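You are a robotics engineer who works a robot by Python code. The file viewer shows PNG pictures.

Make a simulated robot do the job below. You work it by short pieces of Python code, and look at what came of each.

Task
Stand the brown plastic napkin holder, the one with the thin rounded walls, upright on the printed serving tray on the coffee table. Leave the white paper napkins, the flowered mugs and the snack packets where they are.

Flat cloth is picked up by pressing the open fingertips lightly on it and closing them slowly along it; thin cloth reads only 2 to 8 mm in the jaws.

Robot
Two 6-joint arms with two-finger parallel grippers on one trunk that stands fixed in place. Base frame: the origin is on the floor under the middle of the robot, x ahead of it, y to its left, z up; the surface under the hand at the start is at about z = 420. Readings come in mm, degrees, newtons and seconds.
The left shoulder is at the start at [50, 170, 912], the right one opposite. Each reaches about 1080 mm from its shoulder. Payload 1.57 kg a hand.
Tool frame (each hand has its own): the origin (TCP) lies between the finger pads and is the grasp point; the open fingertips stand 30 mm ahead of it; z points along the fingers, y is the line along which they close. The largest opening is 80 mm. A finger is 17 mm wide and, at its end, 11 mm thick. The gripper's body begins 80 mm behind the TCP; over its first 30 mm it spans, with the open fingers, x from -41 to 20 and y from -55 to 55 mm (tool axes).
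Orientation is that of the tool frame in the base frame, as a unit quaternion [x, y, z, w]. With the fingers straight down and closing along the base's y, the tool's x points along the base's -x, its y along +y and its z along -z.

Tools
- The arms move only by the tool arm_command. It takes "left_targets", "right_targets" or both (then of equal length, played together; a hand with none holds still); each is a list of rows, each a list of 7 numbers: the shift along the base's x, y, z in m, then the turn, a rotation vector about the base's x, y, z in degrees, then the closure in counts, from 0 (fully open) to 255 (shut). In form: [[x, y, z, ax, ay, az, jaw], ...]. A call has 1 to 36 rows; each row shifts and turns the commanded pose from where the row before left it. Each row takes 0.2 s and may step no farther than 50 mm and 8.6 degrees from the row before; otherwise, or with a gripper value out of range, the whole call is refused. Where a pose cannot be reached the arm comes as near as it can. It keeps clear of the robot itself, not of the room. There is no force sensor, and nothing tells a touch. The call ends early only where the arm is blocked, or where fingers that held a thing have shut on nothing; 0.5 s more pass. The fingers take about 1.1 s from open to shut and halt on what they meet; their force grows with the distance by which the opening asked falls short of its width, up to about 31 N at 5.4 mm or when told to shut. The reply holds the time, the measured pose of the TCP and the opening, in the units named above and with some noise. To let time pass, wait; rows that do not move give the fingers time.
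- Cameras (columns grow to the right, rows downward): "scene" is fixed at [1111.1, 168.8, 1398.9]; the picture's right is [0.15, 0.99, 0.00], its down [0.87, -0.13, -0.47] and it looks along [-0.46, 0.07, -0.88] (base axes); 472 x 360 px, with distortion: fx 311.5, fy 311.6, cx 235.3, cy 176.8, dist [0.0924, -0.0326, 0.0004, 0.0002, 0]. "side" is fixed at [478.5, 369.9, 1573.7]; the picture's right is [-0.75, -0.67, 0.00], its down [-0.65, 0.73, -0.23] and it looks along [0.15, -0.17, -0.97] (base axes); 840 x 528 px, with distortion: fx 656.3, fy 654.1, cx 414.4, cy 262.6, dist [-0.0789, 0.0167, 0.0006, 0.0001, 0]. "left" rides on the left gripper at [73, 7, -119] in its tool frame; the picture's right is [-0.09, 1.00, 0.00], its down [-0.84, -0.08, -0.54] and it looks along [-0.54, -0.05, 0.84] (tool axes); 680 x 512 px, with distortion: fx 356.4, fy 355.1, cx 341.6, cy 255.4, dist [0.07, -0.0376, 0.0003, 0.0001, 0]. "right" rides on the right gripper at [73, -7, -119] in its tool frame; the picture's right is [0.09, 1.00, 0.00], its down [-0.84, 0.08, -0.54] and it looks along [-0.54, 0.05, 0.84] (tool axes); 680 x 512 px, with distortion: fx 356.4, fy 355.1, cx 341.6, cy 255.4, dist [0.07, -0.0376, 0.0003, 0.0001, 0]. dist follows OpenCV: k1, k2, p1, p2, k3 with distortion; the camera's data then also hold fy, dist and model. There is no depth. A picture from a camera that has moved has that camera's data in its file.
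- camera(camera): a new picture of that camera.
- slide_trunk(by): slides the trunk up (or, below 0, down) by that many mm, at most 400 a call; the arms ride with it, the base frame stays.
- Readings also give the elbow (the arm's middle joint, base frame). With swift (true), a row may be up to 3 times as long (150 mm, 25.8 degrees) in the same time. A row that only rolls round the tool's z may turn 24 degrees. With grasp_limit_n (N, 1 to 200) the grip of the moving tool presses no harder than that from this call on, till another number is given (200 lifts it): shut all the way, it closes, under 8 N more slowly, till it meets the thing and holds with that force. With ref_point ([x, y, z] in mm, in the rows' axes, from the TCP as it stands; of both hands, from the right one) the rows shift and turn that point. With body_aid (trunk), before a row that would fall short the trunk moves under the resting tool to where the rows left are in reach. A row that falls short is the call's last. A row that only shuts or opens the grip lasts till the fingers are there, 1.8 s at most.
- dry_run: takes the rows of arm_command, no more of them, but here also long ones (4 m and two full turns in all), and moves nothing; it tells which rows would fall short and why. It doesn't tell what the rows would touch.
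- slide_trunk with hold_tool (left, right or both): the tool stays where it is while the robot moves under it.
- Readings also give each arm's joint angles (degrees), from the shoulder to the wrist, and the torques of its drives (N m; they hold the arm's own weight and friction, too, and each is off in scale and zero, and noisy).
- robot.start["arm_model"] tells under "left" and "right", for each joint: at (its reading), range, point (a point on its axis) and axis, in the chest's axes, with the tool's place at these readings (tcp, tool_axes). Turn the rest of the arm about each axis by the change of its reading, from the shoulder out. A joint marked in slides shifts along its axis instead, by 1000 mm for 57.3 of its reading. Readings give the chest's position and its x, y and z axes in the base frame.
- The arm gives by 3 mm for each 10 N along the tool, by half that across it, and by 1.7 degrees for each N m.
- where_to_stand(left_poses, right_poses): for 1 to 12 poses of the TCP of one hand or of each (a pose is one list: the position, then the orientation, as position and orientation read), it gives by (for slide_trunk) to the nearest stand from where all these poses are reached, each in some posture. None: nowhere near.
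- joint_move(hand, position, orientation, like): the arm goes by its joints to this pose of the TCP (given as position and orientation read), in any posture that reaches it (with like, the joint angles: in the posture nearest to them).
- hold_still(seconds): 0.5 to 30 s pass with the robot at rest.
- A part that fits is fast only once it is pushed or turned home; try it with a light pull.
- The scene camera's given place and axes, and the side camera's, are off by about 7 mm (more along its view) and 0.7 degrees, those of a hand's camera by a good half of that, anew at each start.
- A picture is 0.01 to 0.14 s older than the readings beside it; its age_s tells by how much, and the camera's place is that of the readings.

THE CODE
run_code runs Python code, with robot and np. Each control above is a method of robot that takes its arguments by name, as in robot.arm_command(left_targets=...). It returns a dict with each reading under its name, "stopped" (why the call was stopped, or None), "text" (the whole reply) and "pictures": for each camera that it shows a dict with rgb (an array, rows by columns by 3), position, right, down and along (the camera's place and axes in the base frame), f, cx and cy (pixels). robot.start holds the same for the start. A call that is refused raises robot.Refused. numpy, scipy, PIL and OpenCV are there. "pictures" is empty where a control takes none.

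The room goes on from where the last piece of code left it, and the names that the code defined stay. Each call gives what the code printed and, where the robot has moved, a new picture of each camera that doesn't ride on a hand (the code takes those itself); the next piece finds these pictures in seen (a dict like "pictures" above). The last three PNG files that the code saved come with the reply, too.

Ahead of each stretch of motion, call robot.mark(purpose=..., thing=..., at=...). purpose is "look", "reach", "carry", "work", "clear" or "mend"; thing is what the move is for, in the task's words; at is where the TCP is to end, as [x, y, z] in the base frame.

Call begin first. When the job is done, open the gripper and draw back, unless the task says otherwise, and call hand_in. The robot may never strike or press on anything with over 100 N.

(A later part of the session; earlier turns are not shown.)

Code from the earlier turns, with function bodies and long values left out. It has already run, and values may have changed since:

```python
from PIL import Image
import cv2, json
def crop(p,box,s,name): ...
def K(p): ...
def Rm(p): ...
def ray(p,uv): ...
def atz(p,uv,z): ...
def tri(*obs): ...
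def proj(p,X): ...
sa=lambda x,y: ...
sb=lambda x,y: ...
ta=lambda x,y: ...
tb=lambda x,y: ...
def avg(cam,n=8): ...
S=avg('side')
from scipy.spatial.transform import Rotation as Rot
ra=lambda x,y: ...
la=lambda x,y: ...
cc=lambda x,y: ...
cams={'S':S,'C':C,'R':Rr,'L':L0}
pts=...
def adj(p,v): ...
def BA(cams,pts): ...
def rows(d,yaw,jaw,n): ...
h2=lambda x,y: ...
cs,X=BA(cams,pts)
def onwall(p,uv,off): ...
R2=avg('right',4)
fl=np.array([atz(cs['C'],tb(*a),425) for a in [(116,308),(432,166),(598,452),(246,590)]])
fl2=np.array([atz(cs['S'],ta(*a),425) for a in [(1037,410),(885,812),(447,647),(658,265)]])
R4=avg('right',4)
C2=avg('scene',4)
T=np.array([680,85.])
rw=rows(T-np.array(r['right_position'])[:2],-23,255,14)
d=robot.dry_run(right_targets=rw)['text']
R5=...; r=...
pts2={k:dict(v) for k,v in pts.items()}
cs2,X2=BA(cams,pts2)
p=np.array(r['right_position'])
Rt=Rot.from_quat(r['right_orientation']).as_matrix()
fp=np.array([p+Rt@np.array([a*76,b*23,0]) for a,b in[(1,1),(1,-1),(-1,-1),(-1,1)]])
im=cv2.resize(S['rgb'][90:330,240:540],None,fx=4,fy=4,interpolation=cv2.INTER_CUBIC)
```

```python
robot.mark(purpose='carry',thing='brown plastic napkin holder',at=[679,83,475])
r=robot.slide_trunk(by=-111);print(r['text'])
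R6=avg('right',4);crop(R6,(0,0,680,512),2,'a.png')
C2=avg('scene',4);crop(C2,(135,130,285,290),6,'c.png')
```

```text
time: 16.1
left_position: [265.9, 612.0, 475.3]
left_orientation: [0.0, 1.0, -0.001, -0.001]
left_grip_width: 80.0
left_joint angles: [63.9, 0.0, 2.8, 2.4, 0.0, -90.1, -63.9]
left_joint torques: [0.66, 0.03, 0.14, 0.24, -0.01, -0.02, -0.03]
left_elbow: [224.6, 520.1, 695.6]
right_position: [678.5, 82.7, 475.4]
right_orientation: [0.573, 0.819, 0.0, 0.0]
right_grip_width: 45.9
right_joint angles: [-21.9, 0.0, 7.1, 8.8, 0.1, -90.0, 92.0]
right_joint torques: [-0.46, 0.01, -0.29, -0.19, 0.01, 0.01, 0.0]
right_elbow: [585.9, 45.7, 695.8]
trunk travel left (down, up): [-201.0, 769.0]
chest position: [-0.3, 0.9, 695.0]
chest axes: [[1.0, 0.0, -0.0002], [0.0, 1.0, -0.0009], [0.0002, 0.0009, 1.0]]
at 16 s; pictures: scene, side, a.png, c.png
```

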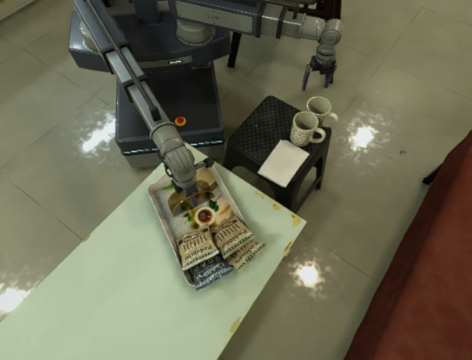

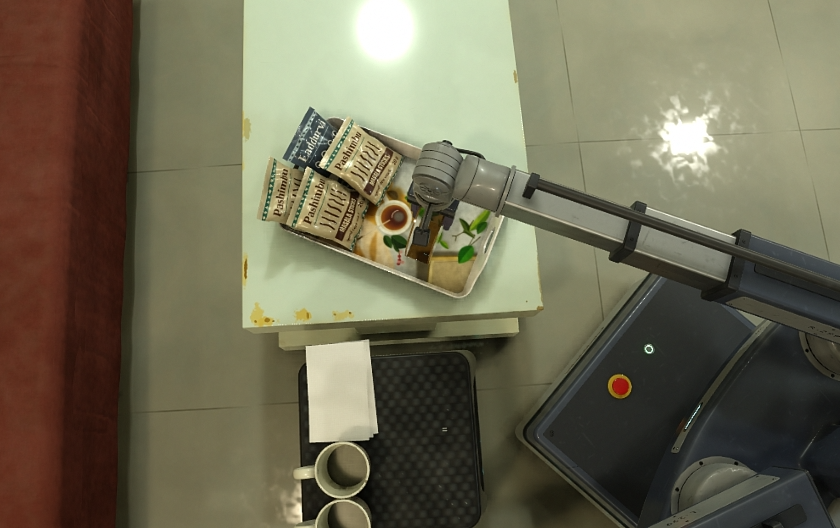

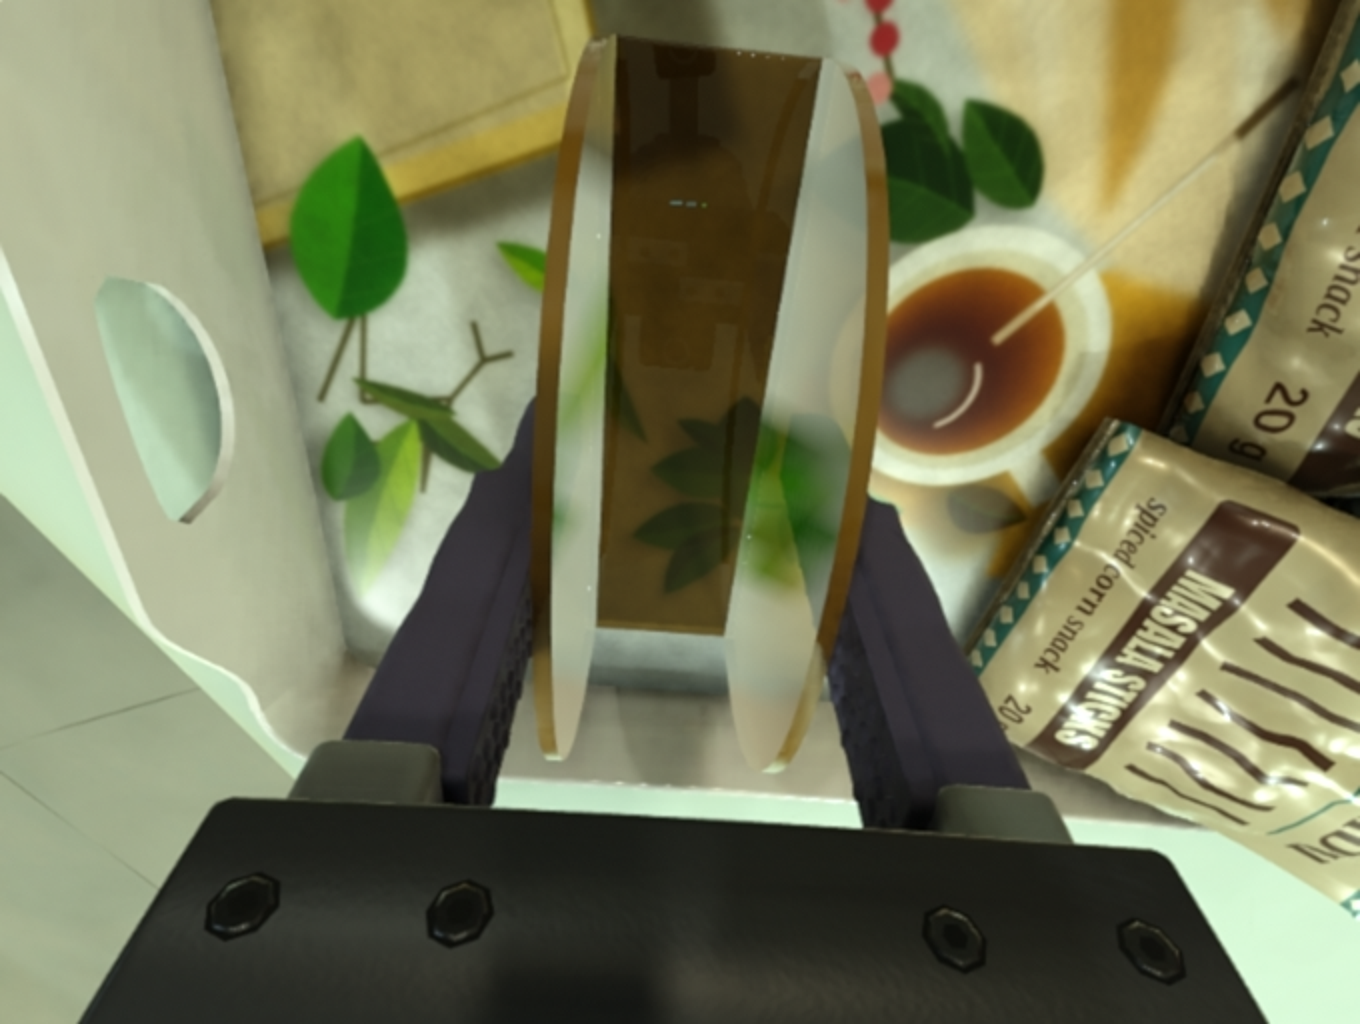

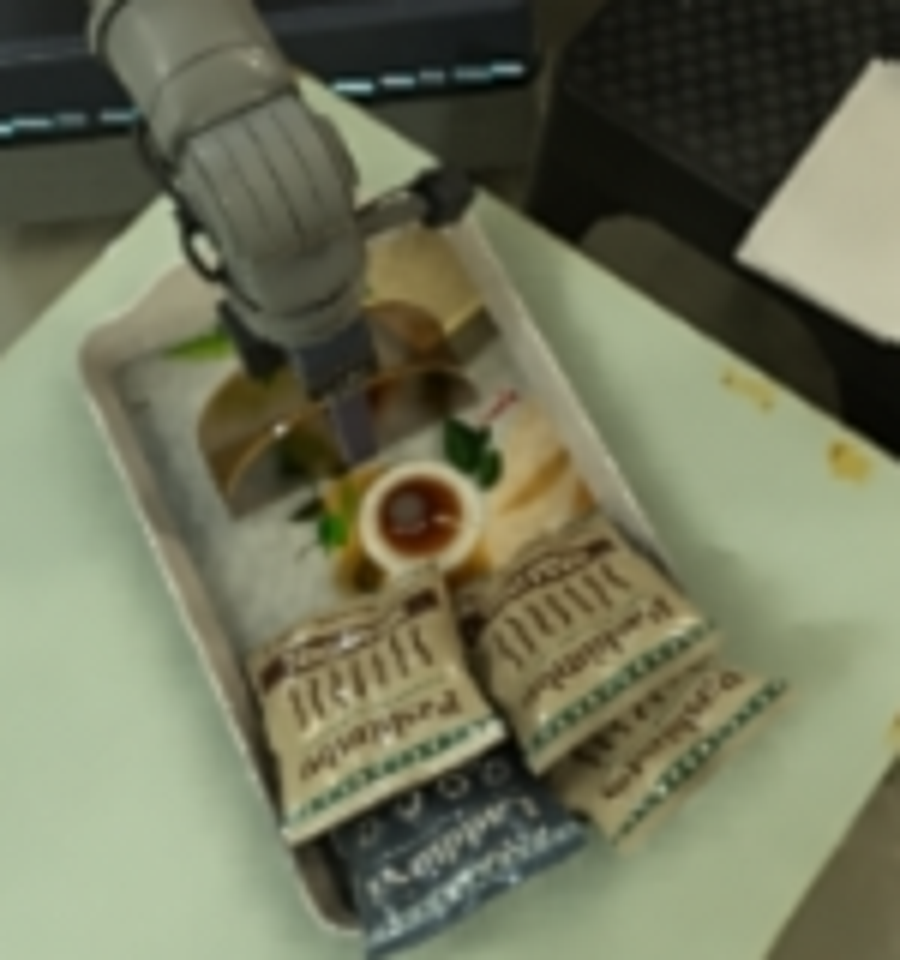

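```python
robot.mark(purpose='clear',thing='brown plastic napkin holder',at=[679,83,665])
r=robot.arm_command(right_targets=[[0,0,0,0,0,0,0]]);print(r['right_grip_width'],r['right_position'],r['stopped'])
if r['right_grip_width']>75:
    r=robot.slide_trunk(by=190);print(r['text'])
R7=avg('right',4);crop(R7,(0,0,680,512),2,'a.png')
C2=avg('scene',4);crop(C2,(135,85,345,300),5,'c.png')
S7=avg('side',4)
Image.fromarray(np.hstack([S['rgb'][90:528,240:540],S7['rgb'][90:528,240:540]])).resize((1200,876),Image.BICUBIC).save('b.png')
```

```text
80.1 [678.1, 81.9, 474.7] None
time: 19.8
left_position: [265.8, 612.7, 664.3]
left_orientation: [0.0, 1.0, -0.001, -0.001]
left_grip_width: 80.0
left_joint angles: [63.9, 0.0, 2.8, 2.4, 0.0, -90.1, -63.9]
left_joint torques: [-0.55, 0.0, -0.3, -0.36, -0.01, 0.02, 0.05]
left_elbow: [220.2, 521.4, 885.3]
right_position: [678.0, 84.7, 665.1]
right_orientation: [0.573, 0.819, 0.0, -0.001]
right_grip_width: 80.1
right_joint angles: [-22.0, 0.0, 7.1, 8.8, 0.0, -90.1, 92.0]
right_joint torques: [-0.14, 0.02, -0.06, 0.01, 0.02, 0.0, -0.01]
right_elbow: [586.4, 47.6, 887.1]
trunk travel left (down, up): [-391.0, 579.0]
chest position: [-0.2, 2.1, 886.3]
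chest axes: [[1.0, 0.0, -0.0001], [0.0, 1.0, -0.001], [0.0001, 0.001, 1.0]]
at 20 s; pictures: scene, side, a.png, c.png, b.png
```

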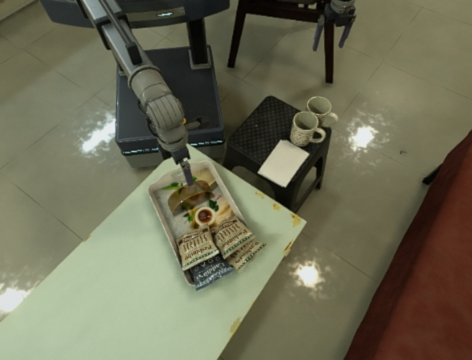

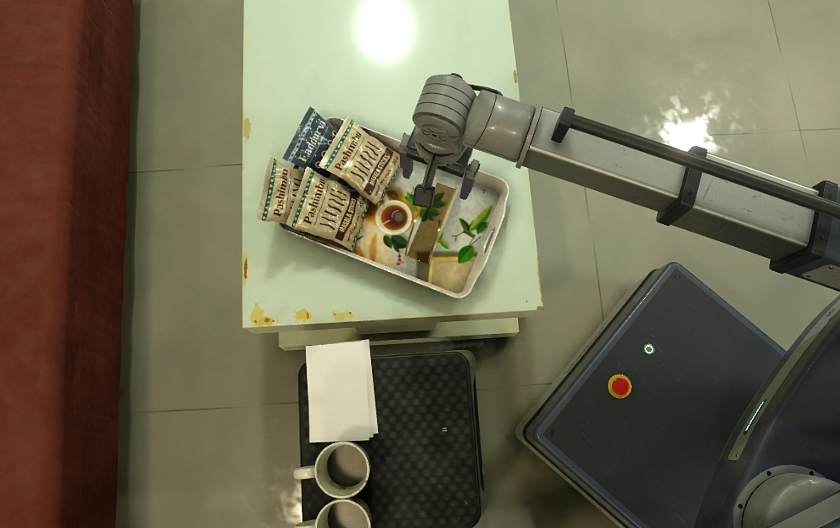

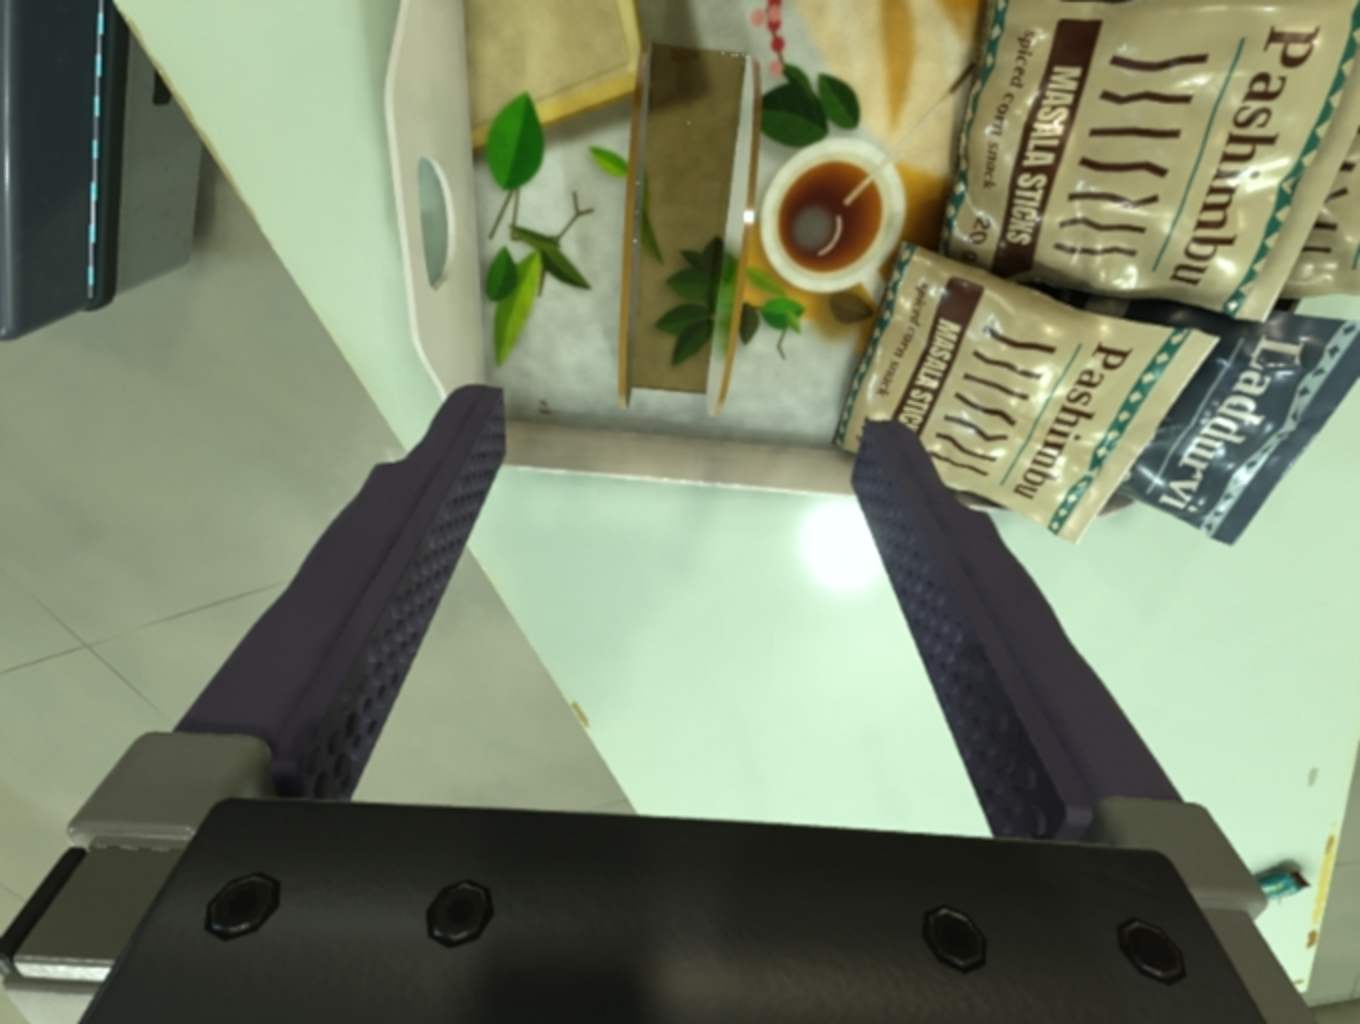

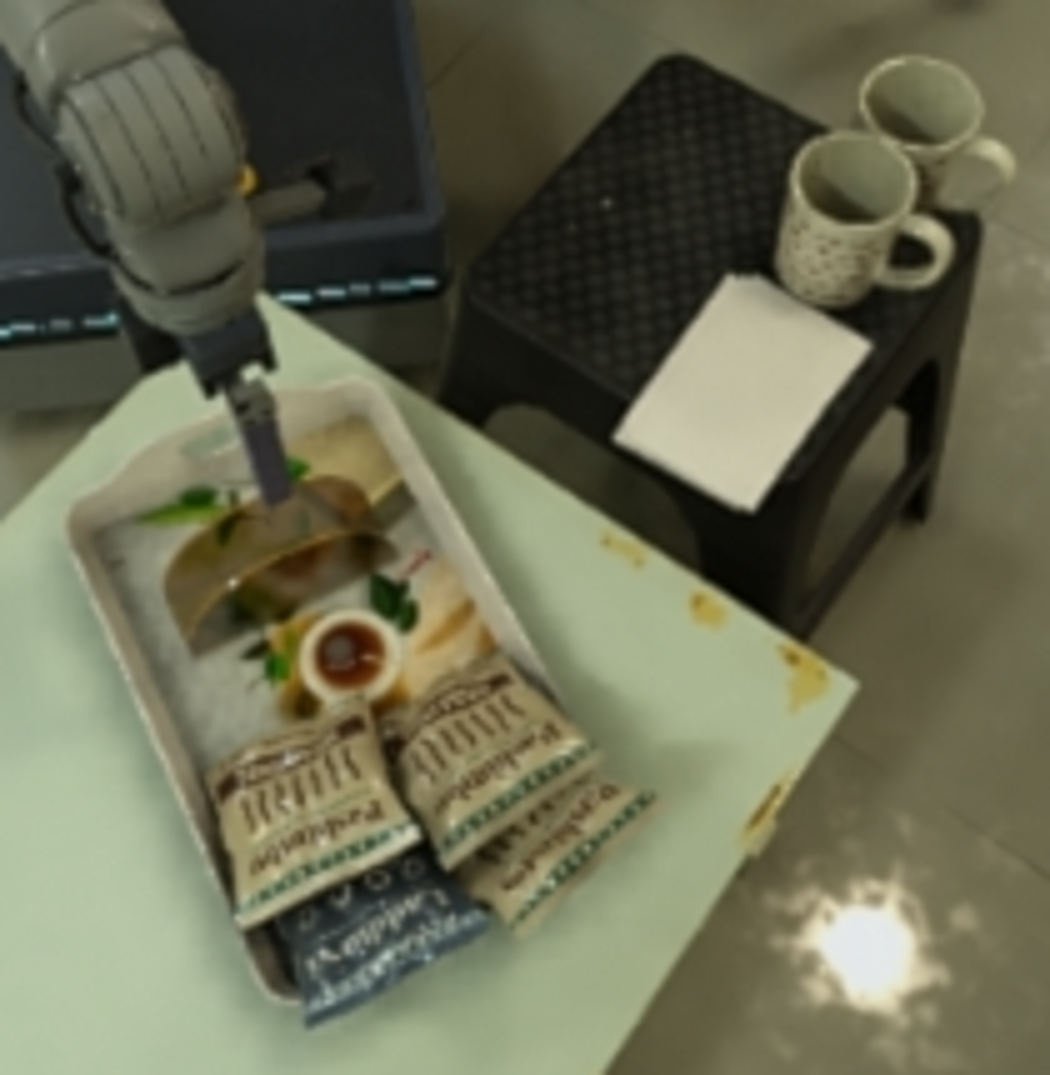

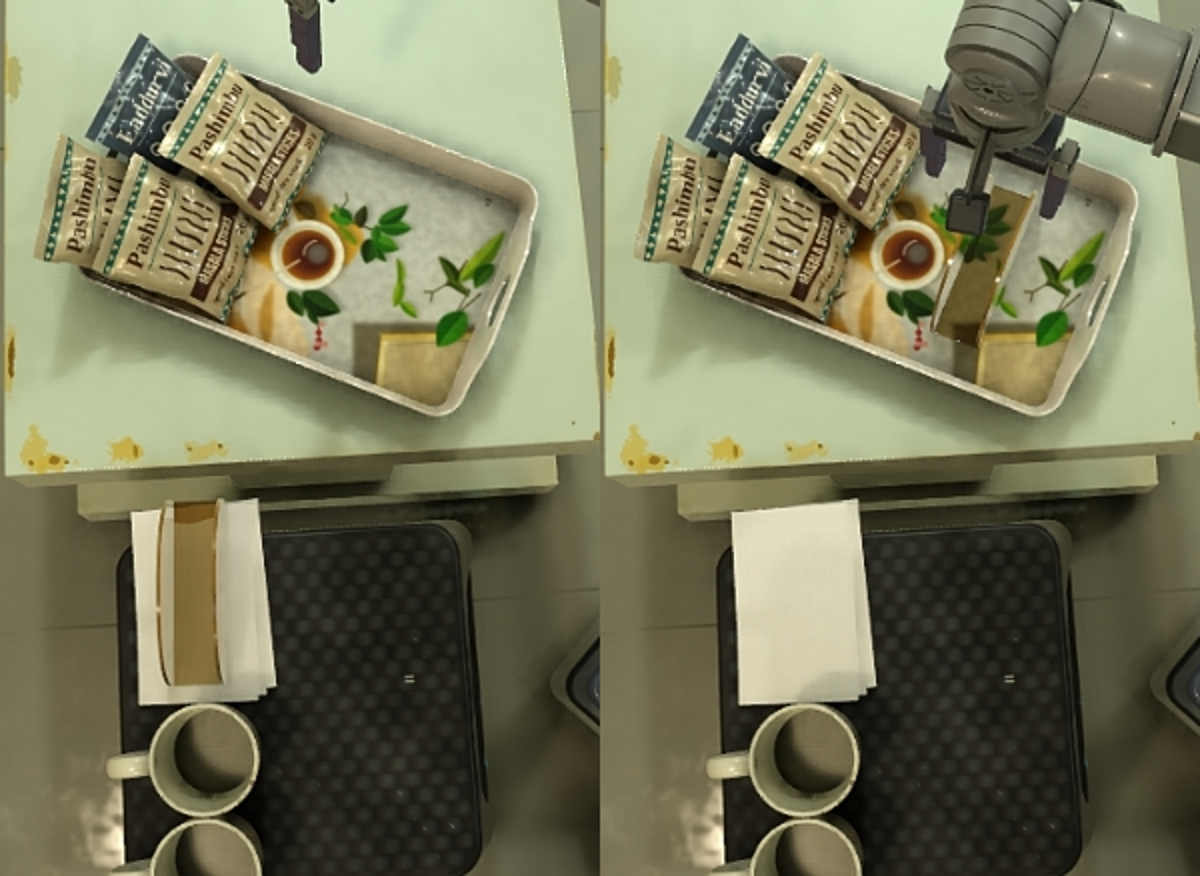

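Request:
hand_in()

```text
Handed in.
```

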